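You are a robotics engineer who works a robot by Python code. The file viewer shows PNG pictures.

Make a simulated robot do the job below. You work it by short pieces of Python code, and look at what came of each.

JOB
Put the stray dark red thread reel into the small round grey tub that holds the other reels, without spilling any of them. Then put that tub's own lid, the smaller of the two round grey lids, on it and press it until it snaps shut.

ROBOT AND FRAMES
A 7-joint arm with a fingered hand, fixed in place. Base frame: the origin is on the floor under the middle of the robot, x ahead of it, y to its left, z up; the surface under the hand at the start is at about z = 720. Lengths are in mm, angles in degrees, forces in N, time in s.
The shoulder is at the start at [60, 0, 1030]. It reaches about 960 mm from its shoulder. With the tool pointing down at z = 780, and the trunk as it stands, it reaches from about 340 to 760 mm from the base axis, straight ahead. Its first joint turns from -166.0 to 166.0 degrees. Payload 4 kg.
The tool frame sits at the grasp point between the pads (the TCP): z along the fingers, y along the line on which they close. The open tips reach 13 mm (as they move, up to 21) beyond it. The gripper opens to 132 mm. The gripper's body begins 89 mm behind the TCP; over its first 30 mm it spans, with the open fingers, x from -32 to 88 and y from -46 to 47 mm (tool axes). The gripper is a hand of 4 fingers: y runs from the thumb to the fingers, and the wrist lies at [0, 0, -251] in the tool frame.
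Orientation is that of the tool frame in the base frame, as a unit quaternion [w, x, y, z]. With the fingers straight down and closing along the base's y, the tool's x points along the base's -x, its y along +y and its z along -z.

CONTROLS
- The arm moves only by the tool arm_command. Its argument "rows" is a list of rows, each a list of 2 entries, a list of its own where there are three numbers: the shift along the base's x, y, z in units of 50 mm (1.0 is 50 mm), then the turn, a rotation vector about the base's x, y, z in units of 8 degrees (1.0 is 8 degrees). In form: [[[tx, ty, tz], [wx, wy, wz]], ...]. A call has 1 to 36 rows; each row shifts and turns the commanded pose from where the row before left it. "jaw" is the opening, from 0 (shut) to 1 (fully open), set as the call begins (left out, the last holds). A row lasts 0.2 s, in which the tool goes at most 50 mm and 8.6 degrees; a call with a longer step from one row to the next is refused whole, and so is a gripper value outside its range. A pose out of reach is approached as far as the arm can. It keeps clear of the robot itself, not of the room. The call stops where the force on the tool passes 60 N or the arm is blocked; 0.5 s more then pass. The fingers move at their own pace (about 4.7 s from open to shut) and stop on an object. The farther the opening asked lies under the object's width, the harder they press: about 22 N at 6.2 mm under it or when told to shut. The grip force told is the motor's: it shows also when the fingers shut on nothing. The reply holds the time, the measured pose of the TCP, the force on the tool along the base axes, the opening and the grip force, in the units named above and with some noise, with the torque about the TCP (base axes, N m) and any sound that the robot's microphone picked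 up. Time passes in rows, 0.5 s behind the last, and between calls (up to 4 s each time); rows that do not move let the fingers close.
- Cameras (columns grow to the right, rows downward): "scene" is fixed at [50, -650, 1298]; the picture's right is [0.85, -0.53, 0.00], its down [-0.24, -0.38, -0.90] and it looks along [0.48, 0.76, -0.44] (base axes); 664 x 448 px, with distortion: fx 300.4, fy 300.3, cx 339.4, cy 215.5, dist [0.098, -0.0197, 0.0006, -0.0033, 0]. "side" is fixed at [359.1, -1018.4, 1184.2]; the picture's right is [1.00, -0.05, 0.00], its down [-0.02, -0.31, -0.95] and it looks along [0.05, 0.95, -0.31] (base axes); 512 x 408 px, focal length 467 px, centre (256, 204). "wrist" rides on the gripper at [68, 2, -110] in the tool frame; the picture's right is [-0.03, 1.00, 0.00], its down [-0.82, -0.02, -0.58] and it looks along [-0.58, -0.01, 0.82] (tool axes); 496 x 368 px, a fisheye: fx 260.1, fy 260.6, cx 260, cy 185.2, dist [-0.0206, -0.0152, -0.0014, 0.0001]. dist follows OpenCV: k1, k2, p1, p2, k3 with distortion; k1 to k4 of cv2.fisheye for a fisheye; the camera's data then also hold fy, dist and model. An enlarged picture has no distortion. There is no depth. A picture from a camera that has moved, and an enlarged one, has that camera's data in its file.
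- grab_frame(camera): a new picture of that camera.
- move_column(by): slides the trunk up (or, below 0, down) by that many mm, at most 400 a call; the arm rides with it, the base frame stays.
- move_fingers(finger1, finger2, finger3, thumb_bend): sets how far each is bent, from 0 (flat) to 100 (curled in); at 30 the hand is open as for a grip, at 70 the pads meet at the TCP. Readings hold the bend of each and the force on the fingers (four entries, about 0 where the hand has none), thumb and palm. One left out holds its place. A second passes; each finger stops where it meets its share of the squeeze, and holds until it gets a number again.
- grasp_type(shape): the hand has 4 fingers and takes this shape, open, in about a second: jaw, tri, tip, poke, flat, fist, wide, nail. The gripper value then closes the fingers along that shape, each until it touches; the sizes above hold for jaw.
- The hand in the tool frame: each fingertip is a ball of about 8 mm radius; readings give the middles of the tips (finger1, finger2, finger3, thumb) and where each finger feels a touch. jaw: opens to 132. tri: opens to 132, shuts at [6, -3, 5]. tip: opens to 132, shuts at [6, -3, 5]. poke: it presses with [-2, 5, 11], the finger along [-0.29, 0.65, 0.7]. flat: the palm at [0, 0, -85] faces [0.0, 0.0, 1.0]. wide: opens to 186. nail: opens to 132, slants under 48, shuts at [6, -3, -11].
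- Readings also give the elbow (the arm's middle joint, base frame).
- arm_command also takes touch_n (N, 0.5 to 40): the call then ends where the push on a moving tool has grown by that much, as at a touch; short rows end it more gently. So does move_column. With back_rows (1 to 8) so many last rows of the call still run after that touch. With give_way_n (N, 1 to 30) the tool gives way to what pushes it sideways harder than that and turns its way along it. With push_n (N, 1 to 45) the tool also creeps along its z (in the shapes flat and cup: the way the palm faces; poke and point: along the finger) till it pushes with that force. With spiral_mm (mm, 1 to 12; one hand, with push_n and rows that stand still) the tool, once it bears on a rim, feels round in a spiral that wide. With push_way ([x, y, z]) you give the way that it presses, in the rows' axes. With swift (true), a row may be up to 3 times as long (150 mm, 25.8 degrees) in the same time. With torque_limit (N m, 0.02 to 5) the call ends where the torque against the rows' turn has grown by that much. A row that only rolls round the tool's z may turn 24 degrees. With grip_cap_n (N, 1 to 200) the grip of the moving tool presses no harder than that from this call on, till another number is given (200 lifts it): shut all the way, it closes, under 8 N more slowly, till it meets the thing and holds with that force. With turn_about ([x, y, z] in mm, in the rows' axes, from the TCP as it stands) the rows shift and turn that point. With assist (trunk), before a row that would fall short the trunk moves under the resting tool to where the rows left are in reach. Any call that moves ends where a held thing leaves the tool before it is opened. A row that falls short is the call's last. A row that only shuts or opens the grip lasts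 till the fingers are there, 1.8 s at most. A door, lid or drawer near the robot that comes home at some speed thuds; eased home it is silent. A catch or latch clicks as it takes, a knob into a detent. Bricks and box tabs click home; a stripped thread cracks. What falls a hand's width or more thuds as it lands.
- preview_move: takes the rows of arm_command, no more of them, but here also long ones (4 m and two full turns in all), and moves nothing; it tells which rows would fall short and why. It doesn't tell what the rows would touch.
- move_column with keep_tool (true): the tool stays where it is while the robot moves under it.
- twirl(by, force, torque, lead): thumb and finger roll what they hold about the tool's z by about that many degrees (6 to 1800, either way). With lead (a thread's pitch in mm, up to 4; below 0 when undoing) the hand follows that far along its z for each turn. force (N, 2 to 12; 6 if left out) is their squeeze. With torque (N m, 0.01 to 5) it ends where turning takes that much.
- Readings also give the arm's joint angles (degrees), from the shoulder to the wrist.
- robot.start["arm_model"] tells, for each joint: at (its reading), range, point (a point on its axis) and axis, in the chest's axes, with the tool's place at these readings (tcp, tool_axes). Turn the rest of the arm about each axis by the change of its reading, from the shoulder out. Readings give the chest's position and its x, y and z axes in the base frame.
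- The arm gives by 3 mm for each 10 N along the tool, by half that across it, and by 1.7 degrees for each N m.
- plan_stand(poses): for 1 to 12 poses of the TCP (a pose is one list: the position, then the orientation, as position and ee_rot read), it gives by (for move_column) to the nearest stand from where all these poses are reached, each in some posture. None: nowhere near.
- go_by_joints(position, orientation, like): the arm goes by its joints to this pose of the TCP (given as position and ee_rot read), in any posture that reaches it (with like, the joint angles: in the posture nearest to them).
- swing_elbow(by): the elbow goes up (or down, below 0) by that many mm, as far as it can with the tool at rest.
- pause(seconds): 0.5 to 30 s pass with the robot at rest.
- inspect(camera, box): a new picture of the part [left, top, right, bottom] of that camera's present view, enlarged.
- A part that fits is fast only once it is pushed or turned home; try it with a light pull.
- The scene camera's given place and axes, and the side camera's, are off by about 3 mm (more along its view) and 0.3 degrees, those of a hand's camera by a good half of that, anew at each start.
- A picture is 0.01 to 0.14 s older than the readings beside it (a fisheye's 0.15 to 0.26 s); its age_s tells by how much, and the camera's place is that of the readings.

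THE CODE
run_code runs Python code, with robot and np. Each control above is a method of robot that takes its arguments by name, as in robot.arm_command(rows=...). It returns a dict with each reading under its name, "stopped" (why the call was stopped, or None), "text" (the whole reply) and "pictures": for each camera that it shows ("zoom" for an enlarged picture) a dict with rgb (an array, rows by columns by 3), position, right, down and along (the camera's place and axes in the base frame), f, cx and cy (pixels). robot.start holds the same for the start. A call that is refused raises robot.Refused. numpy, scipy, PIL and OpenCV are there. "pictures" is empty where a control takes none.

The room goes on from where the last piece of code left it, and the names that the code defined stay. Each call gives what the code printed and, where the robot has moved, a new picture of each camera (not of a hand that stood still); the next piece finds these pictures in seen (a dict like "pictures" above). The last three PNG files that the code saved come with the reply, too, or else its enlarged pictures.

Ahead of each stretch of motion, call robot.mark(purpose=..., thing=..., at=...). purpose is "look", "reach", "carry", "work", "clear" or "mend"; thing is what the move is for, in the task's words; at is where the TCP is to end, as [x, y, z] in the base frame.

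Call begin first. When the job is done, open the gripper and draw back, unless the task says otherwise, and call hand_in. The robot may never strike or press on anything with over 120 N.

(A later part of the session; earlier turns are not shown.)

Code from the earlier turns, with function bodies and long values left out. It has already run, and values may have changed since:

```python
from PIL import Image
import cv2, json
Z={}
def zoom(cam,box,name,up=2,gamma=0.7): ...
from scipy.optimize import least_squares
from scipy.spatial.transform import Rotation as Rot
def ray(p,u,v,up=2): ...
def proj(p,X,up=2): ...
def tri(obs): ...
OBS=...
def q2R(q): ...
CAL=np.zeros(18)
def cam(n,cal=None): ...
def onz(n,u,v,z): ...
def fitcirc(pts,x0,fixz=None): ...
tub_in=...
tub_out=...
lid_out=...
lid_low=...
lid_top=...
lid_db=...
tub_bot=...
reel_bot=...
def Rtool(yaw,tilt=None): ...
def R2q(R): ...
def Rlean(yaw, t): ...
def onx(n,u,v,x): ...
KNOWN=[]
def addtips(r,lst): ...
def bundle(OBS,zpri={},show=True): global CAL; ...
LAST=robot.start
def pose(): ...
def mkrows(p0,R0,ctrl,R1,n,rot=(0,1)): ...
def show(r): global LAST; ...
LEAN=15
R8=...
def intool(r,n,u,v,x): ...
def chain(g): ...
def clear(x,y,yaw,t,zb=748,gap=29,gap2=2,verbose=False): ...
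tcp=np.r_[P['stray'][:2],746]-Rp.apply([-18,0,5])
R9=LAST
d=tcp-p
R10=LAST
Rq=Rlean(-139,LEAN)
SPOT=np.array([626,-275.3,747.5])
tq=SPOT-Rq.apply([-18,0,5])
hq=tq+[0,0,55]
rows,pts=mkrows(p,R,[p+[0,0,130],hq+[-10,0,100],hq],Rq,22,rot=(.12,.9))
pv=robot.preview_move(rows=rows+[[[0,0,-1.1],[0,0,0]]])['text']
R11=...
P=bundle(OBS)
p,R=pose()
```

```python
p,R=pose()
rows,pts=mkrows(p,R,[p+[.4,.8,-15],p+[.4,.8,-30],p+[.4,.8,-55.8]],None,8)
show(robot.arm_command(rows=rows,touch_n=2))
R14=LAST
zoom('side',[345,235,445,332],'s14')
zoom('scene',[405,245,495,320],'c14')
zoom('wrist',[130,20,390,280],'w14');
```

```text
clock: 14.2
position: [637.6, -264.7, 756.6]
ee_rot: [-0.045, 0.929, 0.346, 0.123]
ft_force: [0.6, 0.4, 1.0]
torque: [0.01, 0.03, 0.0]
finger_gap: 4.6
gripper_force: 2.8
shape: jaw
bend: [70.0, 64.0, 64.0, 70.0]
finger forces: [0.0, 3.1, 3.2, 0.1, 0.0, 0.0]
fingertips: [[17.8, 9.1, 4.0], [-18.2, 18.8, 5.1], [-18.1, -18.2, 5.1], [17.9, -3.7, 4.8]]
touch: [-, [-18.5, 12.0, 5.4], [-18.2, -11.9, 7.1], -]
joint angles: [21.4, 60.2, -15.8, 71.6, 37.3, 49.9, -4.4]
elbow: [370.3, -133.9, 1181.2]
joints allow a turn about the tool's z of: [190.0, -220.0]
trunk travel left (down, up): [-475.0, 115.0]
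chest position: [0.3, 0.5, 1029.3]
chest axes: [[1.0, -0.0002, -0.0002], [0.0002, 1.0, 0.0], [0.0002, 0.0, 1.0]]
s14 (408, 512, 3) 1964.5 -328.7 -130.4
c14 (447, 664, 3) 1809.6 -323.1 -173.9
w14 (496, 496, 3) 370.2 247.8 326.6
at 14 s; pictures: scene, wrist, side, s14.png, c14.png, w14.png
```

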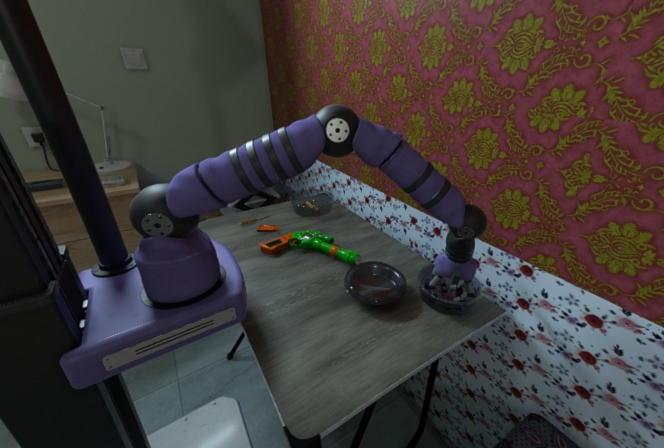

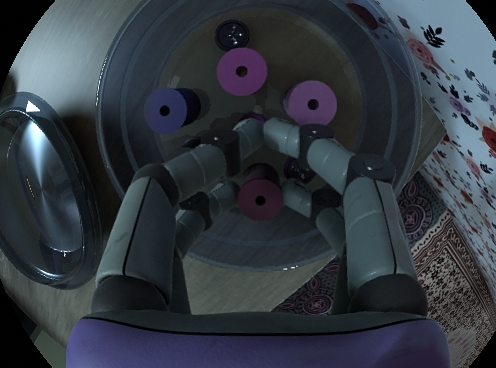

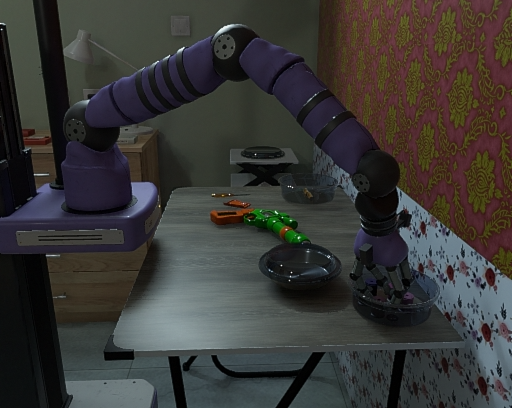

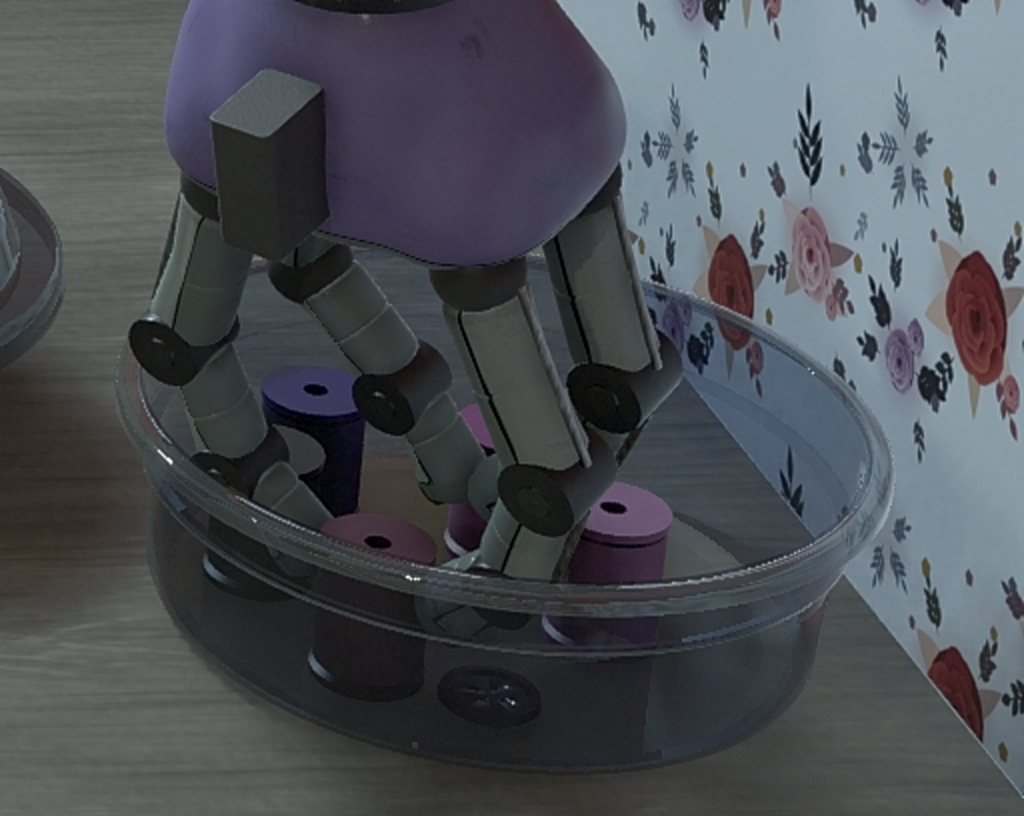

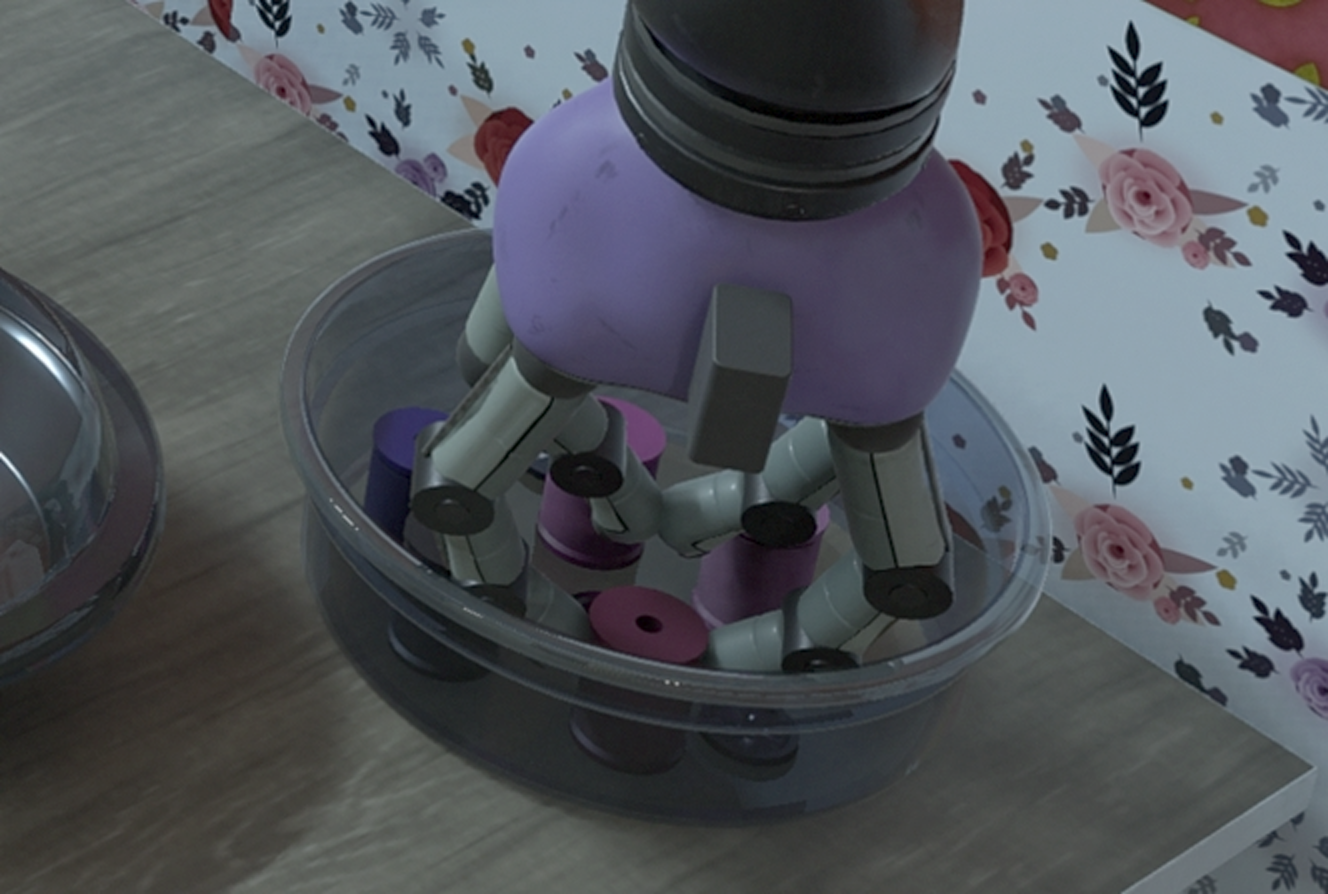

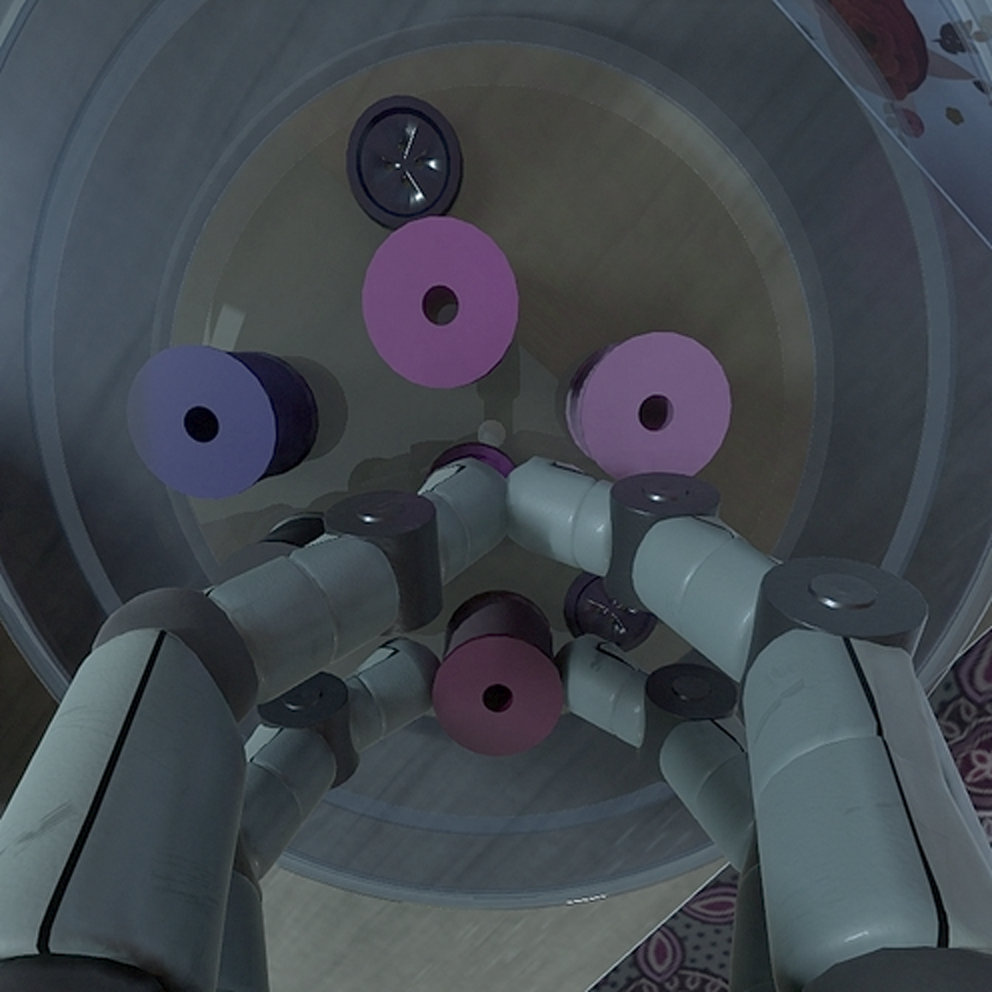

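```python
OBS['blue']+=[('w14',201,424)];OBS['mag']+=[('w14',440,305)];OBS['pink']+=[('w14',655,412)];OBS['mark']+=[('w14',491,433)];OBS['btn3']+=[('w14',405,162)]
OBS['set']=[('s14',378,542),('c14',648,624),('w14',497,697)]
P=bundle(OBS)
if abs(P['set'][2]-P['pink'][2])<1.5:
    p,R=pose()
    robot.mark(purpose='clear',thing='stray dark red thread reel',at=(p+[0,0,60]).tolist())
    show(robot.move_fingers(finger2=61,finger3=61))
    zoom('wrist',[130,80,390,300],'w15');
```

```text
cal [[ 1.51 -0.1  -3.52  0.11  0.15 -0.15]
 [ 2.42  0.69  2.94  0.23  0.07 -0.04]
 [ 1.55  1.79 -5.52  0.11 -0.34 -0.01]] cost 50.9
stray [ 230.4 -178.5  752.1]
blue [ 632.1 -206.   755.2]
black [ 613.1 -233.8  755.1]
mag [ 672.  -226.1  755.2]
pink [ 682.  -264.   755.1]
btn [ 647.8 -291.7  726.1]
btn2 [ 647.9 -250.8  725.9]
bowlc [ 500.6 -128.9  732.4]
held [ 624.7 -277.5  810.5]
mark [ 660.2 -245.7  724.7]
btn3 [ 687.4 -202.9  725.5]
set [ 625.  -276.6  755.2]
[ 0.5  0.1 -0.1  0.4 -0.8 -0.2  0.9  0.1  0.4  0.6  0.1  0.7  0.  -0.2
  0.3  0.3 -0.3 -0.6  0.9  0.1 -0.9  0.6  0.3 -0.4  0.6  1.1  0.3  0.7
 -1.4  0.6 -0.8  1. ]
clock: 15.1
position: [637.4, -264.6, 756.1]
ee_rot: [-0.045, 0.929, 0.346, 0.123]
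ft_force: [-0.3, -0.6, -0.6]
mean force: [0.19, 0.1, 0.18]
torque: [0.02, -0.02, 0.04]
finger_gap: 0.0
gripper_force: 0.1
shape: fingers
bend: [69.0, 61.0, 61.0, 70.0]
finger forces: [0.1, 0.0, 0.0, 0.1, 0.1, 0.1]
fingertips: [[17.8, 9.1, 4.0], [-17.6, 22.9, 5.6], [-18.2, -23.1, 5.0], [17.9, -3.7, 4.8]]
joint angles: [21.4, 60.2, -15.8, 71.6, 37.3, 49.9, -4.4]
elbow: [369.5, -133.6, 1181.8]
trunk travel left (down, up): [-475.0, 115.0]
chest position: [0.3, 0.5, 1029.3]
chest axes: [[1.0, -0.0002, -0.0002], [0.0002, 1.0, 0.0], [0.0002, 0.0, 1.0]]
w15 (496, 496, 3) 413.2 247.8 237.3
at 15 s; pictures: scene, wrist, side, w15.png
```

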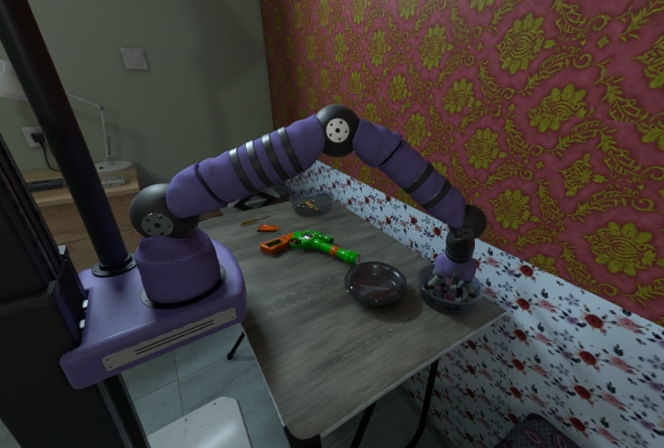

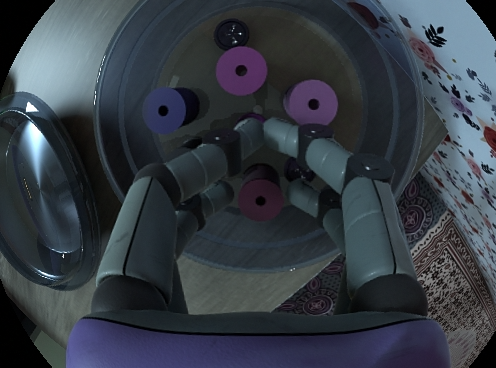

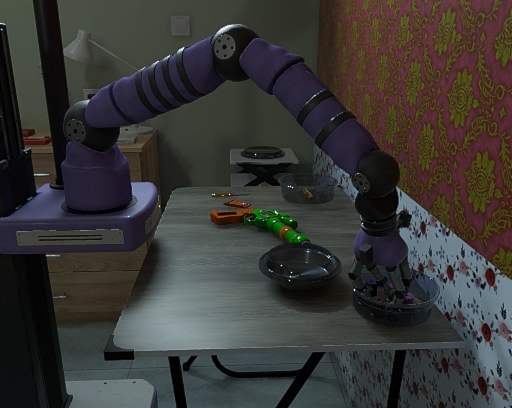

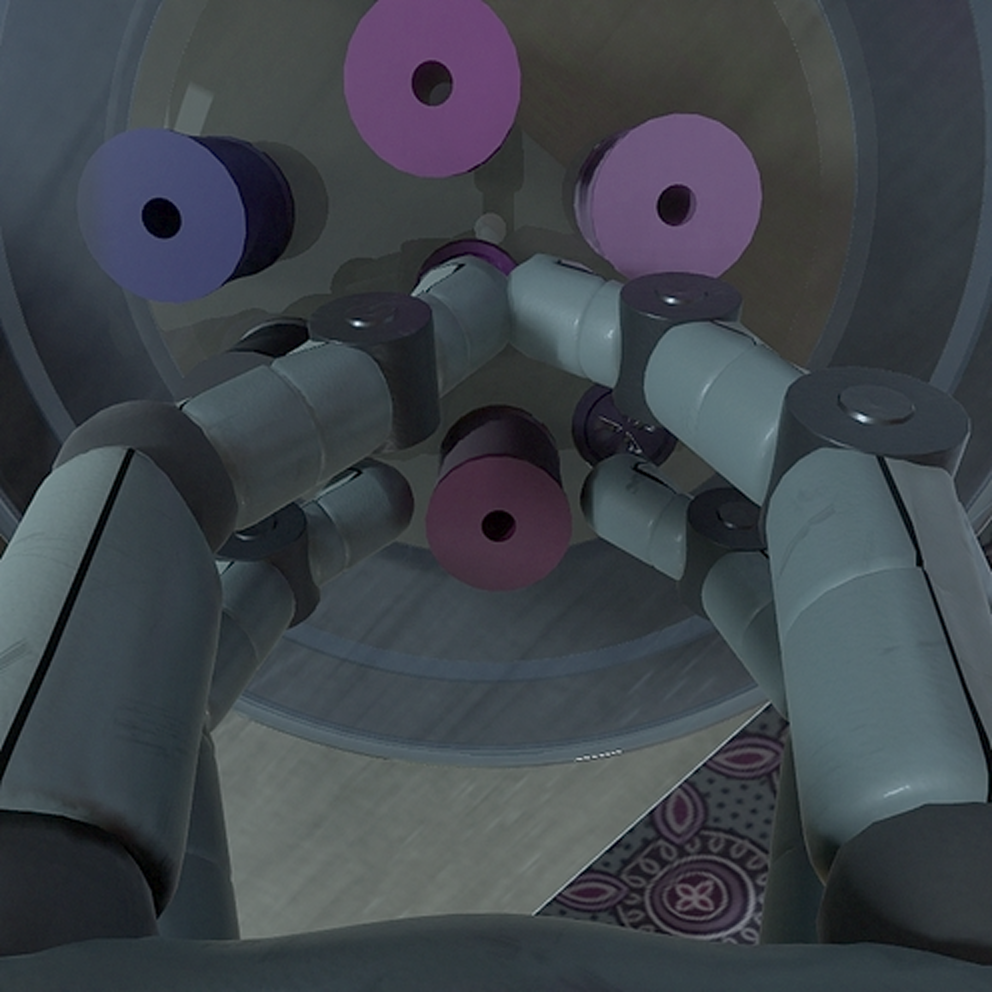

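```python
FS=np.zeros(3);WOFF={}
def wkey(n): return tuple(np.round(Z[n]['position'],1))
def cam(n,cal=None,fs=None,woff=None):
    cal=CAL if cal is None else cal;fs=FS if fs is None else fs;woff=WOFF if woff is None else woff
    p=Z[n]; i={'s':0,'c':1,'w':2}[n[0]]
    c=cal[6*i:6*i+6]
    B=np.stack([p['right'],p['down'],p['along']],1)
    U,_,Vt=np.linalg.svd(B);B=U@Vt
    o=woff.get(wkey(n),np.zeros(6)) if i==2 else np.zeros(6)
    B2=B@Rot.from_rotvec(np.radians(c[3:]+o[3:])).as_matrix()
    return dict(position=np.array(p['position'])+B@c[:3]+o[:3],right=B2[:,0],down=B2[:,1],along=B2[:,2],f=p['f']*(1+fs[i]/100),cx=p['cx'],cy=p['cy'])
def bundle(OBS,zpri={},show=True):
    global CAL,FS,WOFF
    ks=list(OBS);wk=sorted({wkey(n) for k in ks for n,_,_ in OBS[k] if n[0]=='w'})
    m=21+6*len(wk)
    x0=np.concatenate([np.zeros(m)]+[tri(OBS[k])[0] for k in ks])
    sig=np.array([2,2,5,.2,.2,.2]*2+[1.3,1.3,3,.15,.15,.15]+[.5]*3+[.5,.5,.5,.06,.06,.06]*len(wk))
    def res(x):
        r=list(x[:m]/sig);C={};wo={k:x[21+6*i:27+6*i] for i,k in enumerate(wk)}
        def cc(n):
            if n not in C: C[n]=cam(n,x[:18],x[18:21],wo)
            return C[n]
        for j,k in enumerate(ks):
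            X=x[m+3*j:m+3+3*j]
            for n,u,v in OBS[k]:
                p=cc(n);d=(X-p['position'])@p['along']
                r+=list((proj(p,X)[0]-[u,v])/2/p['f']*d/0.25)
            if k in zpri: r.append((X[2]-zpri[k][0])/zpri[k][1])
        for n,u,v,X in KNOWN:
            p=cc(n);d=(X-p['position'])@p['along']
            r+=list((proj(p,X)[0]-[u,v])/2/p['f']*d/1.0)
        return np.array(r)
    s=least_squares(res,x0,loss='soft_l1',f_scale=2)
    CAL=s.x[:18];FS=s.x[18:21];WOFF={k:s.x[21+6*i:27+6*i] for i,k in enumerate(wk)}
    P={k:s.x[m+3*j:m+3+3*j] for j,k in enumerate(ks)}
    print('cal',CAL.round(2).reshape(3,6),FS.round(2),'cost',round(s.cost,1));print([v.round(2).tolist() for v in WOFF.values()])
    if show:
        for k in P: print(k,P[k].round(1))
    return P
OBS['corner']=[('w4',20,786),('w12',933,563),('c11',1178,795),('c14',1316,767)]
OBS['bowlc']+=[('w13',459,753)]
P=bundle(OBS)
def tri2(obs):
    A=np.zeros((3,3));b=np.zeros(3);R=[]
    for n,u,v in obs:
        o,d=ray(cam(n),u,v);M=np.eye(3)-np.outer(d,d);A+=M;b+=M@o;R.append((o,M))
    X=np.linalg.solve(A,b)
    return X.round(1),[round(float(np.linalg.norm(M@(X-o))),1) for o,M in R]
print('nozzle',tri2([('w5',935,668),('c2',390,120),('w13',203,545)]))
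print('wall',tri2([('w12',853,68),('s14',977,315)]),tri2([('w12',853,68),('s14',730,280)]),tri2([('w12',853,68),('c14',962,215)]),tri2([('w12',868,368),('c14',1121,549)]),tri2([('w12',868,368),('w4',283,858)]))
lid_out['w13']=[(217,690),(240,770),(300,845),(380,890),(450,904),(232,635)]
lid_low['w13']=[(400,587),(480,620),(545,680)]
tub_out['w12']=[(168,500),(200,330),(300,205),(500,145),(700,222),(822,480),(790,660),(430,829)]
tub_in['w12']=[(190,500),(500,170),(803,480),(300,230),(700,248)]
for nm,d,x0 in [('tub in',tub_in,[650,-240,775,80]),('tub out',tub_out,[650,-240,775,80]),('tub bot',tub_bot,[650,-240,720,75]),('lid out',lid_out,[500,-130,770,85]),('lid low',lid_low,[500,-130,770,85]),('lid top',lid_top,[500,-130,790,65]),('dome base',lid_db,[500,-130,770,75]),('reel bot',reel_bot,[226,-179,720,12])]:
    print(nm,end=' ');fitcirc(d,x0)
```

```text
cal [[ 0.95 -0.78 -2.3   0.05  0.18 -0.08]
 [ 2.22 -0.17  2.08  0.13  0.07 -0.03]
 [ 1.    1.54 -5.01  0.11 -0.24  0.06]] [-0.17  0.21  0.22] cost 28.2
[[0.29, -0.5, 0.33, -0.02, 0.0, 0.0], [-0.09, -0.1, -0.25, 0.04, -0.02, 0.02], [0.78, 0.1, 0.14, 0.02, 0.01, -0.0], [-0.38, -0.06, -0.07, -0.02, -0.02, -0.01]]
stray [ 230.1 -178.9  752.3]
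blue [ 632.1 -205.9  754.4]
black [ 613.  -233.8  754.6]
mag [ 672.1 -225.9  754.4]
pink [ 682.  -263.8  754.4]
btn [ 648.  -291.1  725. ]
btn2 [ 647.8 -250.8  725.3]
bowlc [ 500.4 -129.   731.9]
held [ 624.5 -277.4  810. ]
mark [ 660.2 -245.6  723.1]
btn3 [ 687.5 -202.7  724.4]
set [ 625.3 -276.3  754.3]
corner [ 749.2 -363.2  719.9]
nozzle (array([530.8,  -4.8, 744.4]), [2.3, 0.9, 1.5])
wall (array([ 769.4, -242.6,  788.6]), [0.1, 0.1]) (array([ 731.3, -240.2,  808. ]), [21.1, 21.1]) (array([ 769.1, -242.7,  789.2]), [0.2, 0.2]) (array([ 769.3, -299.6,  727.2]), [0.5, 0.5]) (array([ 770.7, -300.6,  723.7]), [0.4, 0.4])
tub in [ 661.1 -245.8  770.4   78.8] rms 1.12
tub out [ 660.8 -245.9  770.5   83.6] rms 1.01
tub bot [ 660.3 -245.   721.8   72.6] rms 0.48
lid out [ 500.1 -129.4  763.4   86.4] rms 1.01
lid low [ 499.8 -128.5  754.2   87.1] rms 0.68
lid top [ 502.  -126.7  779.    65.7] rms 1.05
dome base [ 499.9 -128.8  763.1   76. ] rms 0.5
reel bot [ 230.  -178.8  720.3   12.4] rms 0.2
at 15 s; pictures: none, as the robot has not moved
```

```python
p,R=pose()
RL=Rtool(-160);LID=np.array([500,-128.7])
rows1,_=mkrows(p,R,[p+[0,0,52]],None,5)
p1=p+[0,0,52];h=np.r_[LID,810]
rows2,pts=mkrows(p1,R,[p1+[-20,20,30],h+[10,-10,30],h],RL,11)
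pv=robot.preview_move(rows=rows1+rows2+[[[0,0,-1.3],[0,0,0]],[[3.22,-2.34,1],[0,0,0]],[[0,0,-1],[0,0,0]]])['text'];print(pv)
if pv.startswith('every'):
    show(robot.arm_command(rows=rows1))
    if not LAST['stopped']:
        robot.mark(purpose='reach',thing="the tub's own lid, the smaller round grey lid",at=[500,-128.7,748])
        show(robot.arm_command(rows=rows2,jaw=1))
        show(robot.grasp_type(shape='wide'))
        print(R2q(RL))
        R16=LAST
        zoom('side',[235,200,375,310],'s16')
        zoom('scene',[320,220,440,320],'c16')
        zoom('wrist',[70,0,450,330],'w16');
```

```text
every row is in reach
fingertips at the last pose, as now bent (base frame): [[682.0, -248.0, 740.0], [653.0, -273.0, 740.0], [638.0, -230.0, 740.0], [678.0, -236.0, 740.0]]
clock: 16.4
position: [639.2, -264.2, 807.3]
ee_rot: [-0.045, 0.929, 0.346, 0.123]
ft_force: [-0.5, -1.1, -0.5]
torque: [-0.03, 0.03, 0.01]
finger_gap: 0.0
gripper_force: 0.0
shape: fingers
bend: [69.0, 61.0, 61.0, 70.0]
finger forces: [0.0, 0.0, 0.0, 0.1, 0.1, 0.0]
fingertips: [[17.8, 9.1, 4.0], [-17.6, 22.9, 5.6], [-18.2, -23.1, 5.0], [17.9, -3.7, 4.8]]
joint angles: [20.6, 55.3, -17.1, 71.9, 35.4, 54.1, -1.9]
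elbow: [362.1, -122.5, 1212.0]
joints allow a turn about the tool's z of: [190.0, -220.0]
trunk travel left (down, up): [-475.0, 115.0]
chest position: [0.2, 0.5, 1029.3]
chest axes: [[1.0, -0.0002, -0.0001], [0.0002, 1.0, 0.0], [0.0001, 0.0, 1.0]]
clock: 19.2
position: [501.3, -128.8, 809.2]
ee_rot: [0.0, 0.985, 0.173, -0.001]
ft_force: [0.4, 0.2, -0.2]
torque: [-0.01, 0.02, 0.01]
finger_gap: 131.1
gripper_force: 0.0
shape: jaw
bend: [30.0, 30.0, 30.0, 30.0]
finger forces: [0.1, 0.0, 0.0, 0.0, 0.0, 0.0]
fingertips: [[18.0, 73.8, 5.0], [-17.8, 74.4, 6.0], [-17.2, -74.6, 4.9], [18.1, -73.8, 5.1]]
joint angles: [-8.0, 39.1, -31.6, 110.6, 31.4, 39.2, 27.3]
elbow: [316.2, 16.5, 1296.6]
joints allow a turn about the tool's z of: [170.0, -280.0]
trunk travel left (down, up): [-475.0, 115.0]
chest position: [-0.9, -0.4, 1029.2]
chest axes: [[1.0, -0.0002, -0.0002], [0.0002, 1.0, -0.0001], [0.0002, 0.0001, 1.0]]
clock: 20.1
position: [501.4, -128.8, 809.4]
ee_rot: [0.0, 0.985, 0.173, -0.001]
ft_force: [0.6, -0.1, -0.9]
torque: [-0.02, 0.01, 0.03]
finger_gap: 185.3
gripper_force: 0.0
shape: wide
bend: [4.0, 2.0, 3.0, 0.0]
finger forces: [0.0, 0.0, 0.1, 0.0, 0.0, 0.1]
fingertips: [[17.2, 101.0, -12.7], [-17.7, 102.2, -11.7], [-18.0, -101.2, -11.5], [18.4, -100.6, -14.5]]
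joint angles: [-8.0, 39.1, -31.6, 110.6, 31.4, 39.3, 27.3]
elbow: [318.7, 16.9, 1298.2]
trunk travel left (down, up): [-475.0, 115.0]
chest position: [-0.9, -0.5, 1029.2]
chest axes: [[1.0, -0.0002, -0.0002], [0.0002, 1.0, 0.0], [0.0002, 0.0, 1.0]]
[np.float64(0.0), np.float64(0.9848077530122081), np.float64(0.17364817766693044), np.float64(0.0)]
s16 (408, 512, 3) 1708.1 76.8 17.5
c16 (447, 664, 3) 1359.8 149.7 -20.4
w16 (496, 496, 3) 190.6 247.8 288.1
at 20 s; pictures: scene, wrist, side, s16.png, c16.png, w16.png
```

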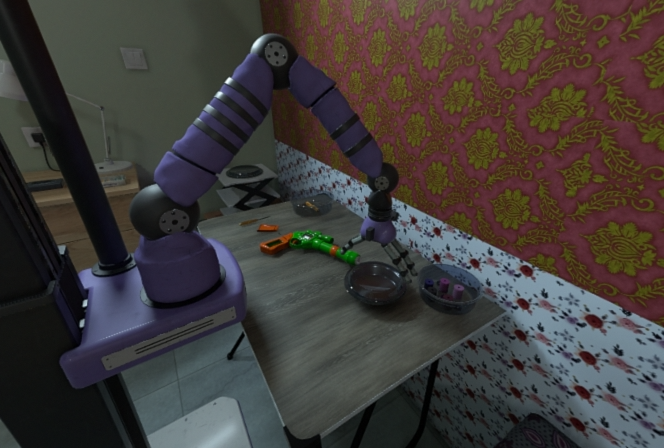

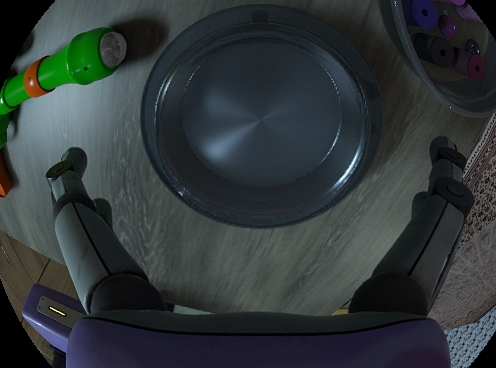

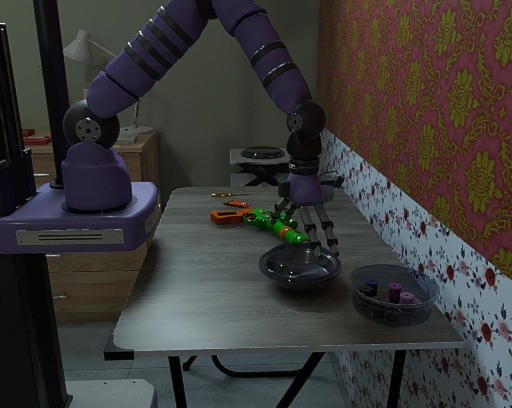

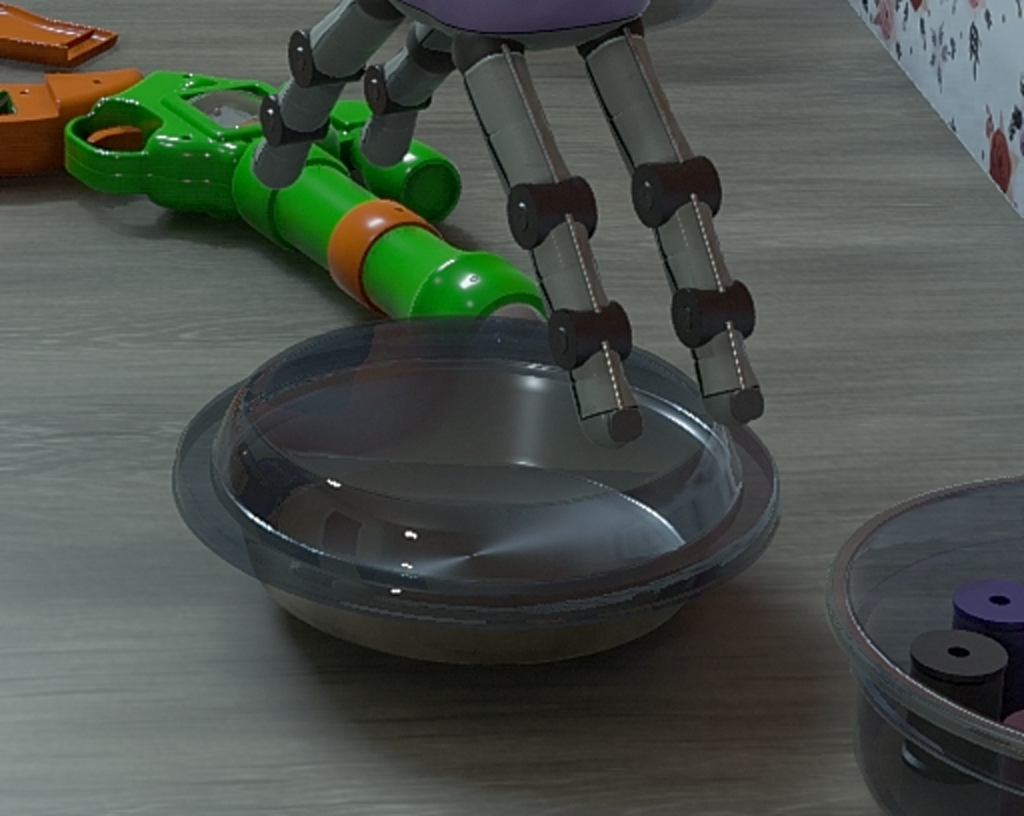

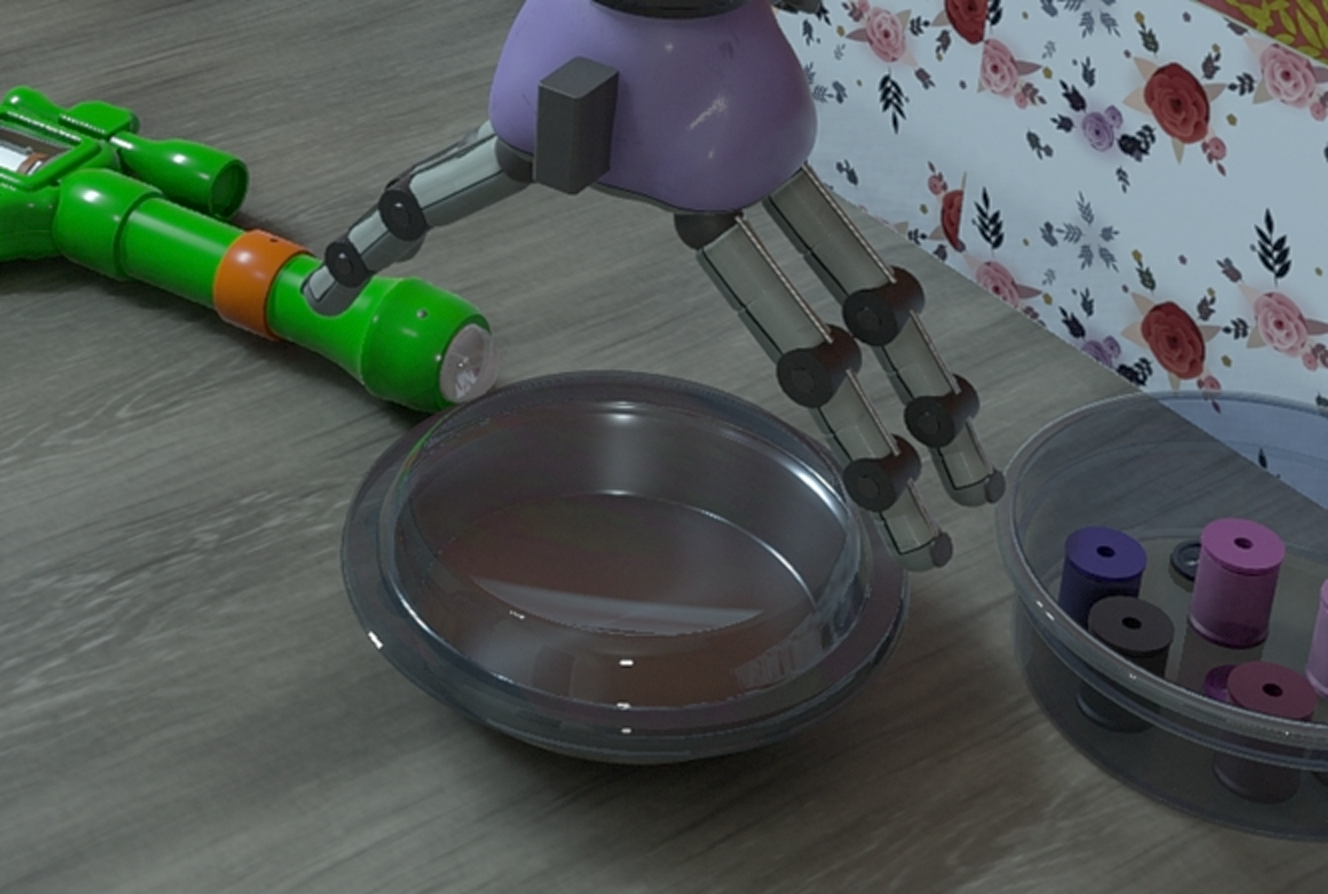

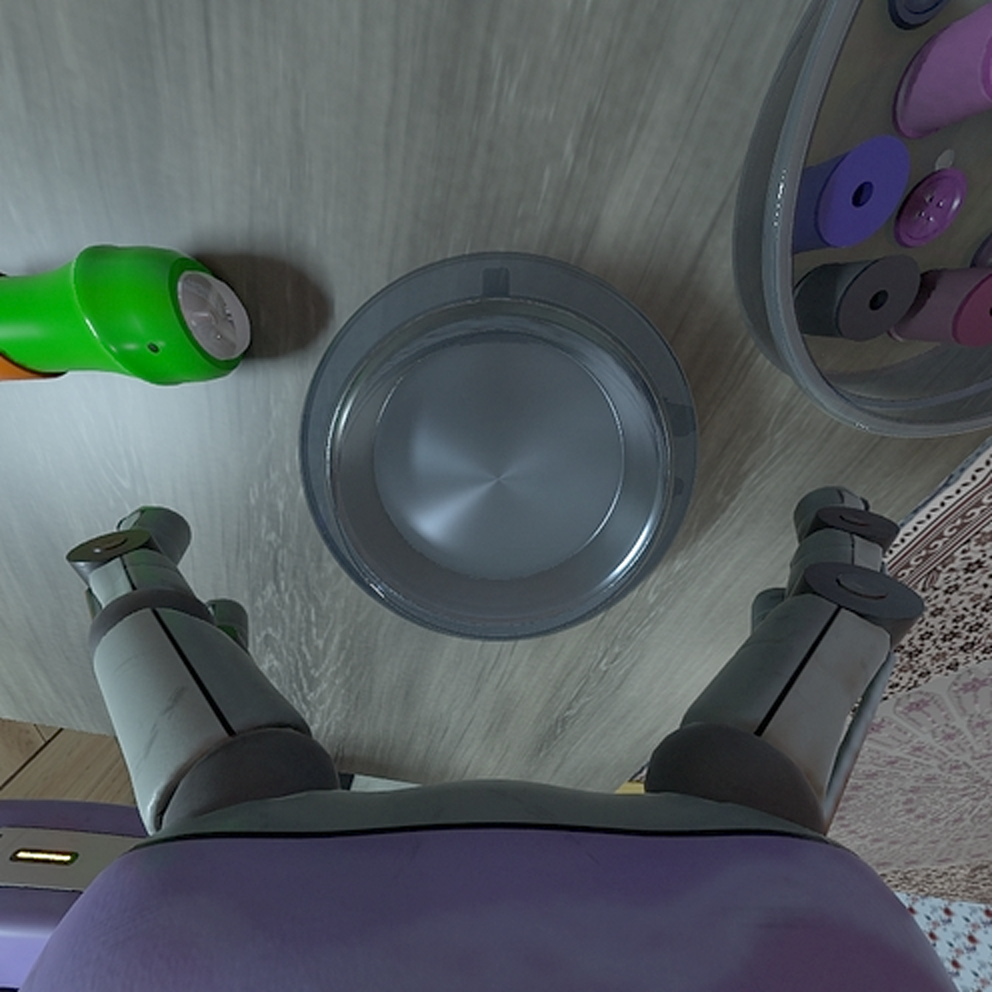

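```python
for nm,n,u,v,x in [('f2 j2','c16',804,376,-27),('f2 j3','c16',868,484,-26),('f2 tip','c16',918,542,-18),('f1 j3','c16',929,420,10),('f1 tip','c16',972,478,18),('f3 j2','c16',398,214,-27),('f3 j3','c16',342,262,-26),('f3 tip','c16',326,292,-18)]:
    print(nm,intool(R16,n,u,v,x).round(1))
OBS['bowlc']+=[('w16',499,480)];OBS['blue']+=[('w16',861,194)];OBS['black']+=[('w16',878,299)];OBS['mark']+=[('w16',945,159)]
OBS['dot']=[('w16',153,348),('c2',316,42),('w13',103,542),('s2',509,87)]
P=bundle(OBS)
zoom('wrist',[132,0,392,236],'w17')
def overlay(n,circs,out=None,gamma=.7,step=5):
    im=(255*(Z[n]['rgb']/255.)**gamma).astype(np.uint8);im=cv2.resize(im,None,fx=2,fy=2,interpolation=cv2.INTER_CUBIC)
    a=np.radians(np.arange(0,360,step))
    for (x,y,z,r),col in circs:
        for u,v in proj(cam(n),np.c_[x+r*np.cos(a),y+r*np.sin(a),z+0*a]):
            if abs(u)<5000 and abs(v)<5000: cv2.circle(im,(int(u),int(v)),1,col,-1)
    Image.fromarray(im).save((out or n)+'.png')
C=[((500,-128.8,763,86.5),(255,255,0)),((500,-128.8,754.2,87),(255,0,0)),((500,-128.8,779.5,65.5),(0,255,255))]
for n in('w17','s2','c2'): overlay(n,C)
```

```text
f2 j2 [-27.   67.2 -57.9]
f2 j3 [-26.   88.8 -31. ]
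f2 tip [-18.  101.8 -12.7]
f1 j3 [ 10.   89.2 -32.1]
f1 tip [ 18.  100.9 -12.6]
f3 j2 [-27.  -69.6 -57.9]
f3 j3 [-26.  -91.2 -31.9]
f3 tip [ -18.  -103.3  -12. ]
cal [[ 1.4   0.33 -3.26  0.13  0.15 -0.07]
 [ 2.18 -0.2   1.94  0.13  0.08 -0.01]
 [ 1.02  1.51 -4.85  0.13 -0.26  0.07]] [-0.08  0.23  0.26] cost 35.8
[[0.3, -0.55, 0.35, -0.02, 0.0, 0.0], [-0.04, -0.03, -0.36, 0.04, -0.01, -0.0], [0.18, 0.15, -0.28, 0.03, -0.02, 0.05], [0.62, 0.04, 0.2, 0.02, 0.01, -0.01], [-0.47, -0.16, 0.16, -0.04, -0.02, -0.03]]
stray [ 230.  -178.9  752.4]
blue [ 631.9 -205.9  754.4]
black [ 612.9 -233.8  754.5]
mag [ 671.9 -226.   754.5]
pink [ 681.8 -263.8  754.4]
btn [ 647.8 -291.1  725. ]
btn2 [ 647.6 -250.9  725.4]
bowlc [ 500.1 -129.6  732.6]
held [ 624.3 -277.4  810. ]
mark [ 660.1 -245.6  723. ]
btn3 [ 687.2 -202.8  724.4]
set [ 625.1 -276.2  754.3]
corner [ 749.  -363.1  719.9]
dot [518.8   7.2 763.3]
w17 (496, 496, 3) 347.3 242.7 387.1
at 20 s; pictures: w17.png, s2.png, c2.png
```

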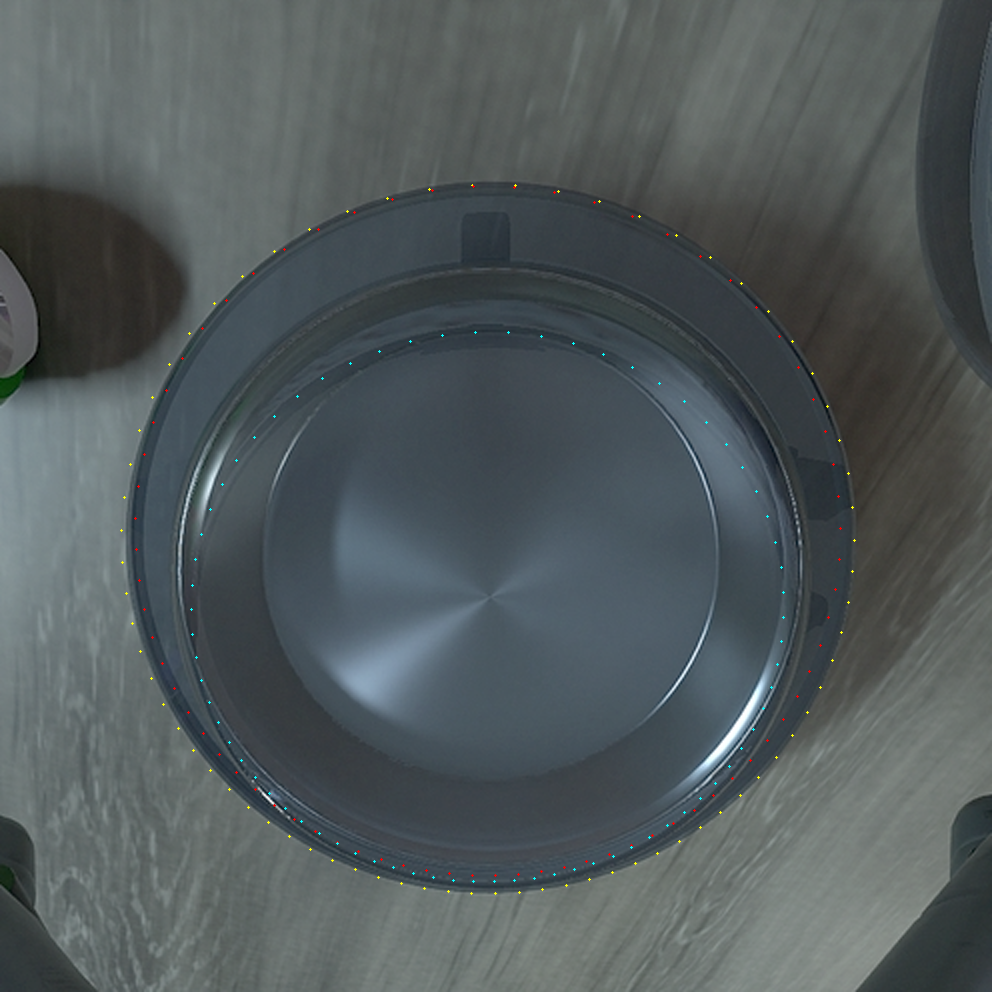

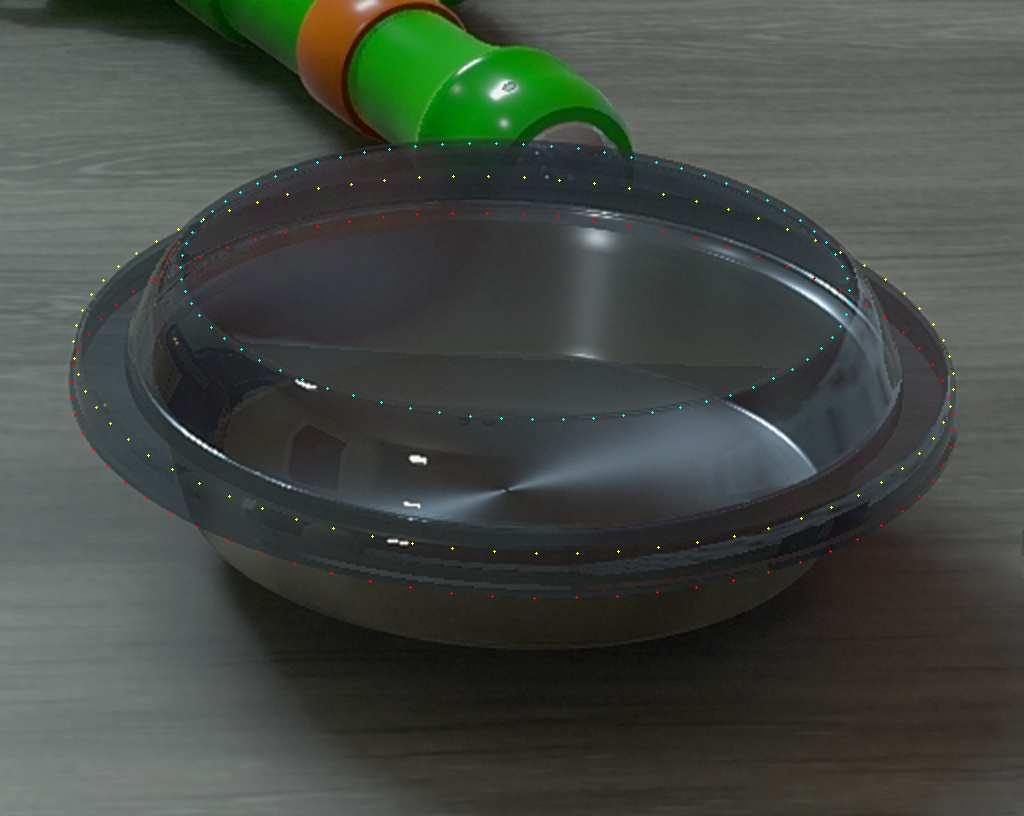

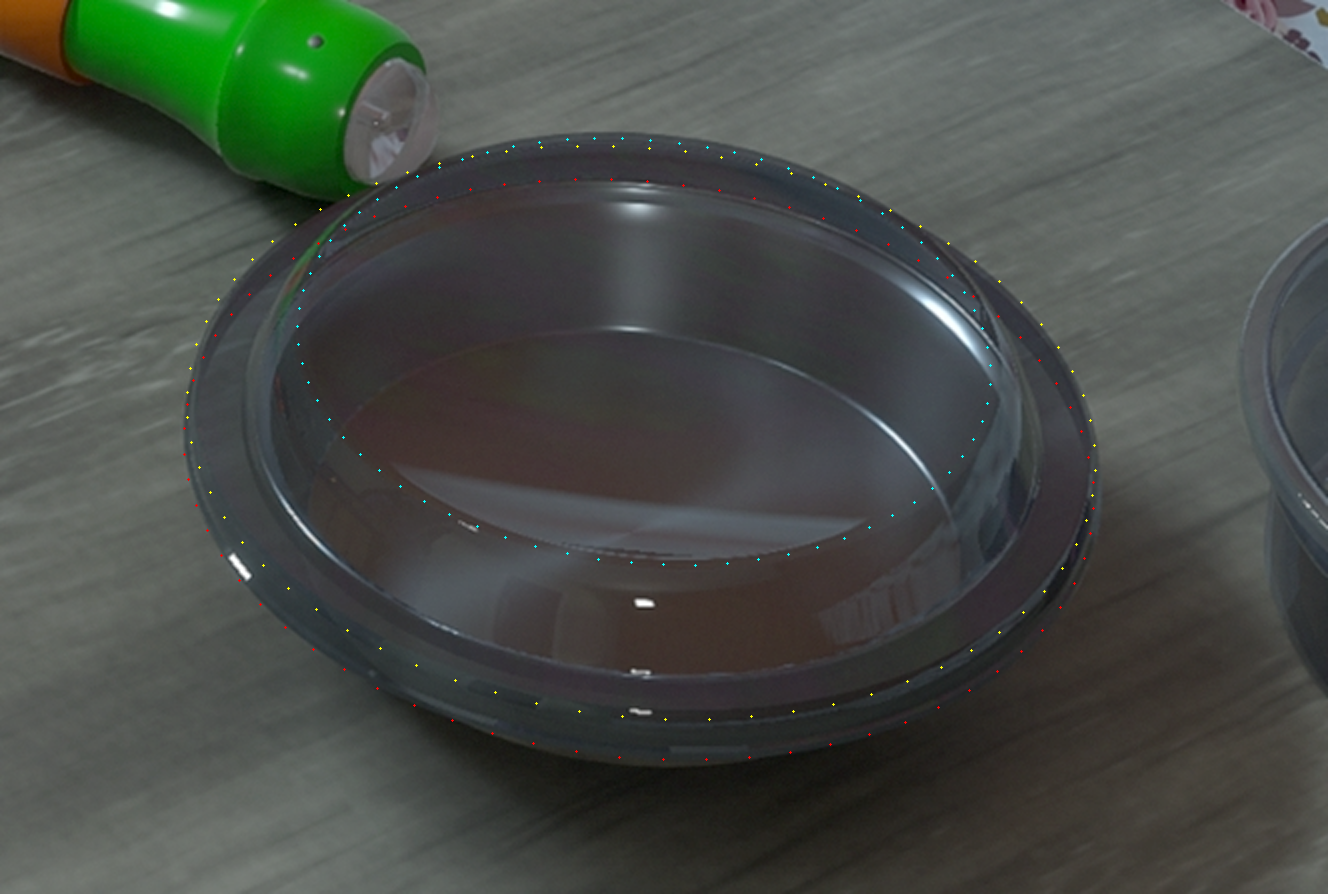

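```python
offs=[]
for n,r in [('w4',robot.start),('w8',R8),('w9',R9),('w10',R10),('w11',R11),('w14',R14),('w16',R16)]:
    offs.append(q2R(r['ee_rot']).inv().apply(Z[n]['position']-np.array(r['position'])));print(n,offs[-1].round(1))
CO=np.mean(offs,0);print(CO)
p,R=pose();pc=Z['w17']['position']-R.apply(CO);print('tcp by camera',pc)
pe=(p+pc)/2
G=np.array([500.4,-128.7,750])
rows,_=mkrows(pe,R,[np.r_[G[:2],790],G],RL,7)
show(robot.arm_command(rows=rows))
R18=LAST
zoom('side',[245,215,365,310],'s18')
zoom('scene',[325,235,430,320],'c18')
zoom('wrist',[50,0,470,300],'w18');
p,R=pose();print('tcp by camera',Z['w18']['position']-R.apply(CO))
```

```text
w4 [  68.4    3.8 -108.5]
w8 [  69.9    1.5 -108.4]
w9 [  68.4    2.  -108.6]
w10 [  68.6    2.  -108.1]
w11 [  69.     0.2 -109.1]
w14 [  69.6    1.3 -108.3]
w16 [  69.4    0.8 -108.3]
[  69.04541992    1.6606256  -108.47078322]
tcp by camera [ 501.40747396 -127.90400856  809.26600658]
clock: 21.9
position: [500.0, -130.3, 750.9]
ee_rot: [0.0, 0.985, 0.173, -0.001]
ft_force: [0.1, -0.3, -0.1]
torque: [0.0, -0.03, 0.0]
finger_gap: 185.4
gripper_force: 0.1
shape: wide
bend: [1.0, 1.0, 3.0, 0.0]
finger forces: [0.0, 0.0, 0.1, 0.0, 0.1, 0.0]
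fingertips: [[18.3, 103.0, -13.4], [-17.7, 102.7, -13.9], [-18.0, -101.6, -11.8], [18.4, -100.6, -14.5]]
joint angles: [-3.8, 45.4, -26.2, 110.8, 35.9, 32.3, 23.3]
elbow: [345.8, 2.2, 1264.7]
joints allow a turn about the tool's z of: [170.0, -280.0]
trunk travel left (down, up): [-475.0, 115.0]
chest position: [-0.8, -0.5, 1029.2]
chest axes: [[1.0, -0.0002, -0.0003], [0.0002, 1.0, 0.0], [0.0003, 0.0, 1.0]]
s18 (408, 512, 3) 1992.7 46.9 -45.6
c18 (447, 664, 3) 1599.3 130.4 -103.1
w18 (496, 496, 3) 115.6 247.8 247.8
tcp by camera [ 500.20747396 -129.30400856  749.66600658]
at 22 s; pictures: scene, wrist, side, s18.png, c18.png, w18.png
```

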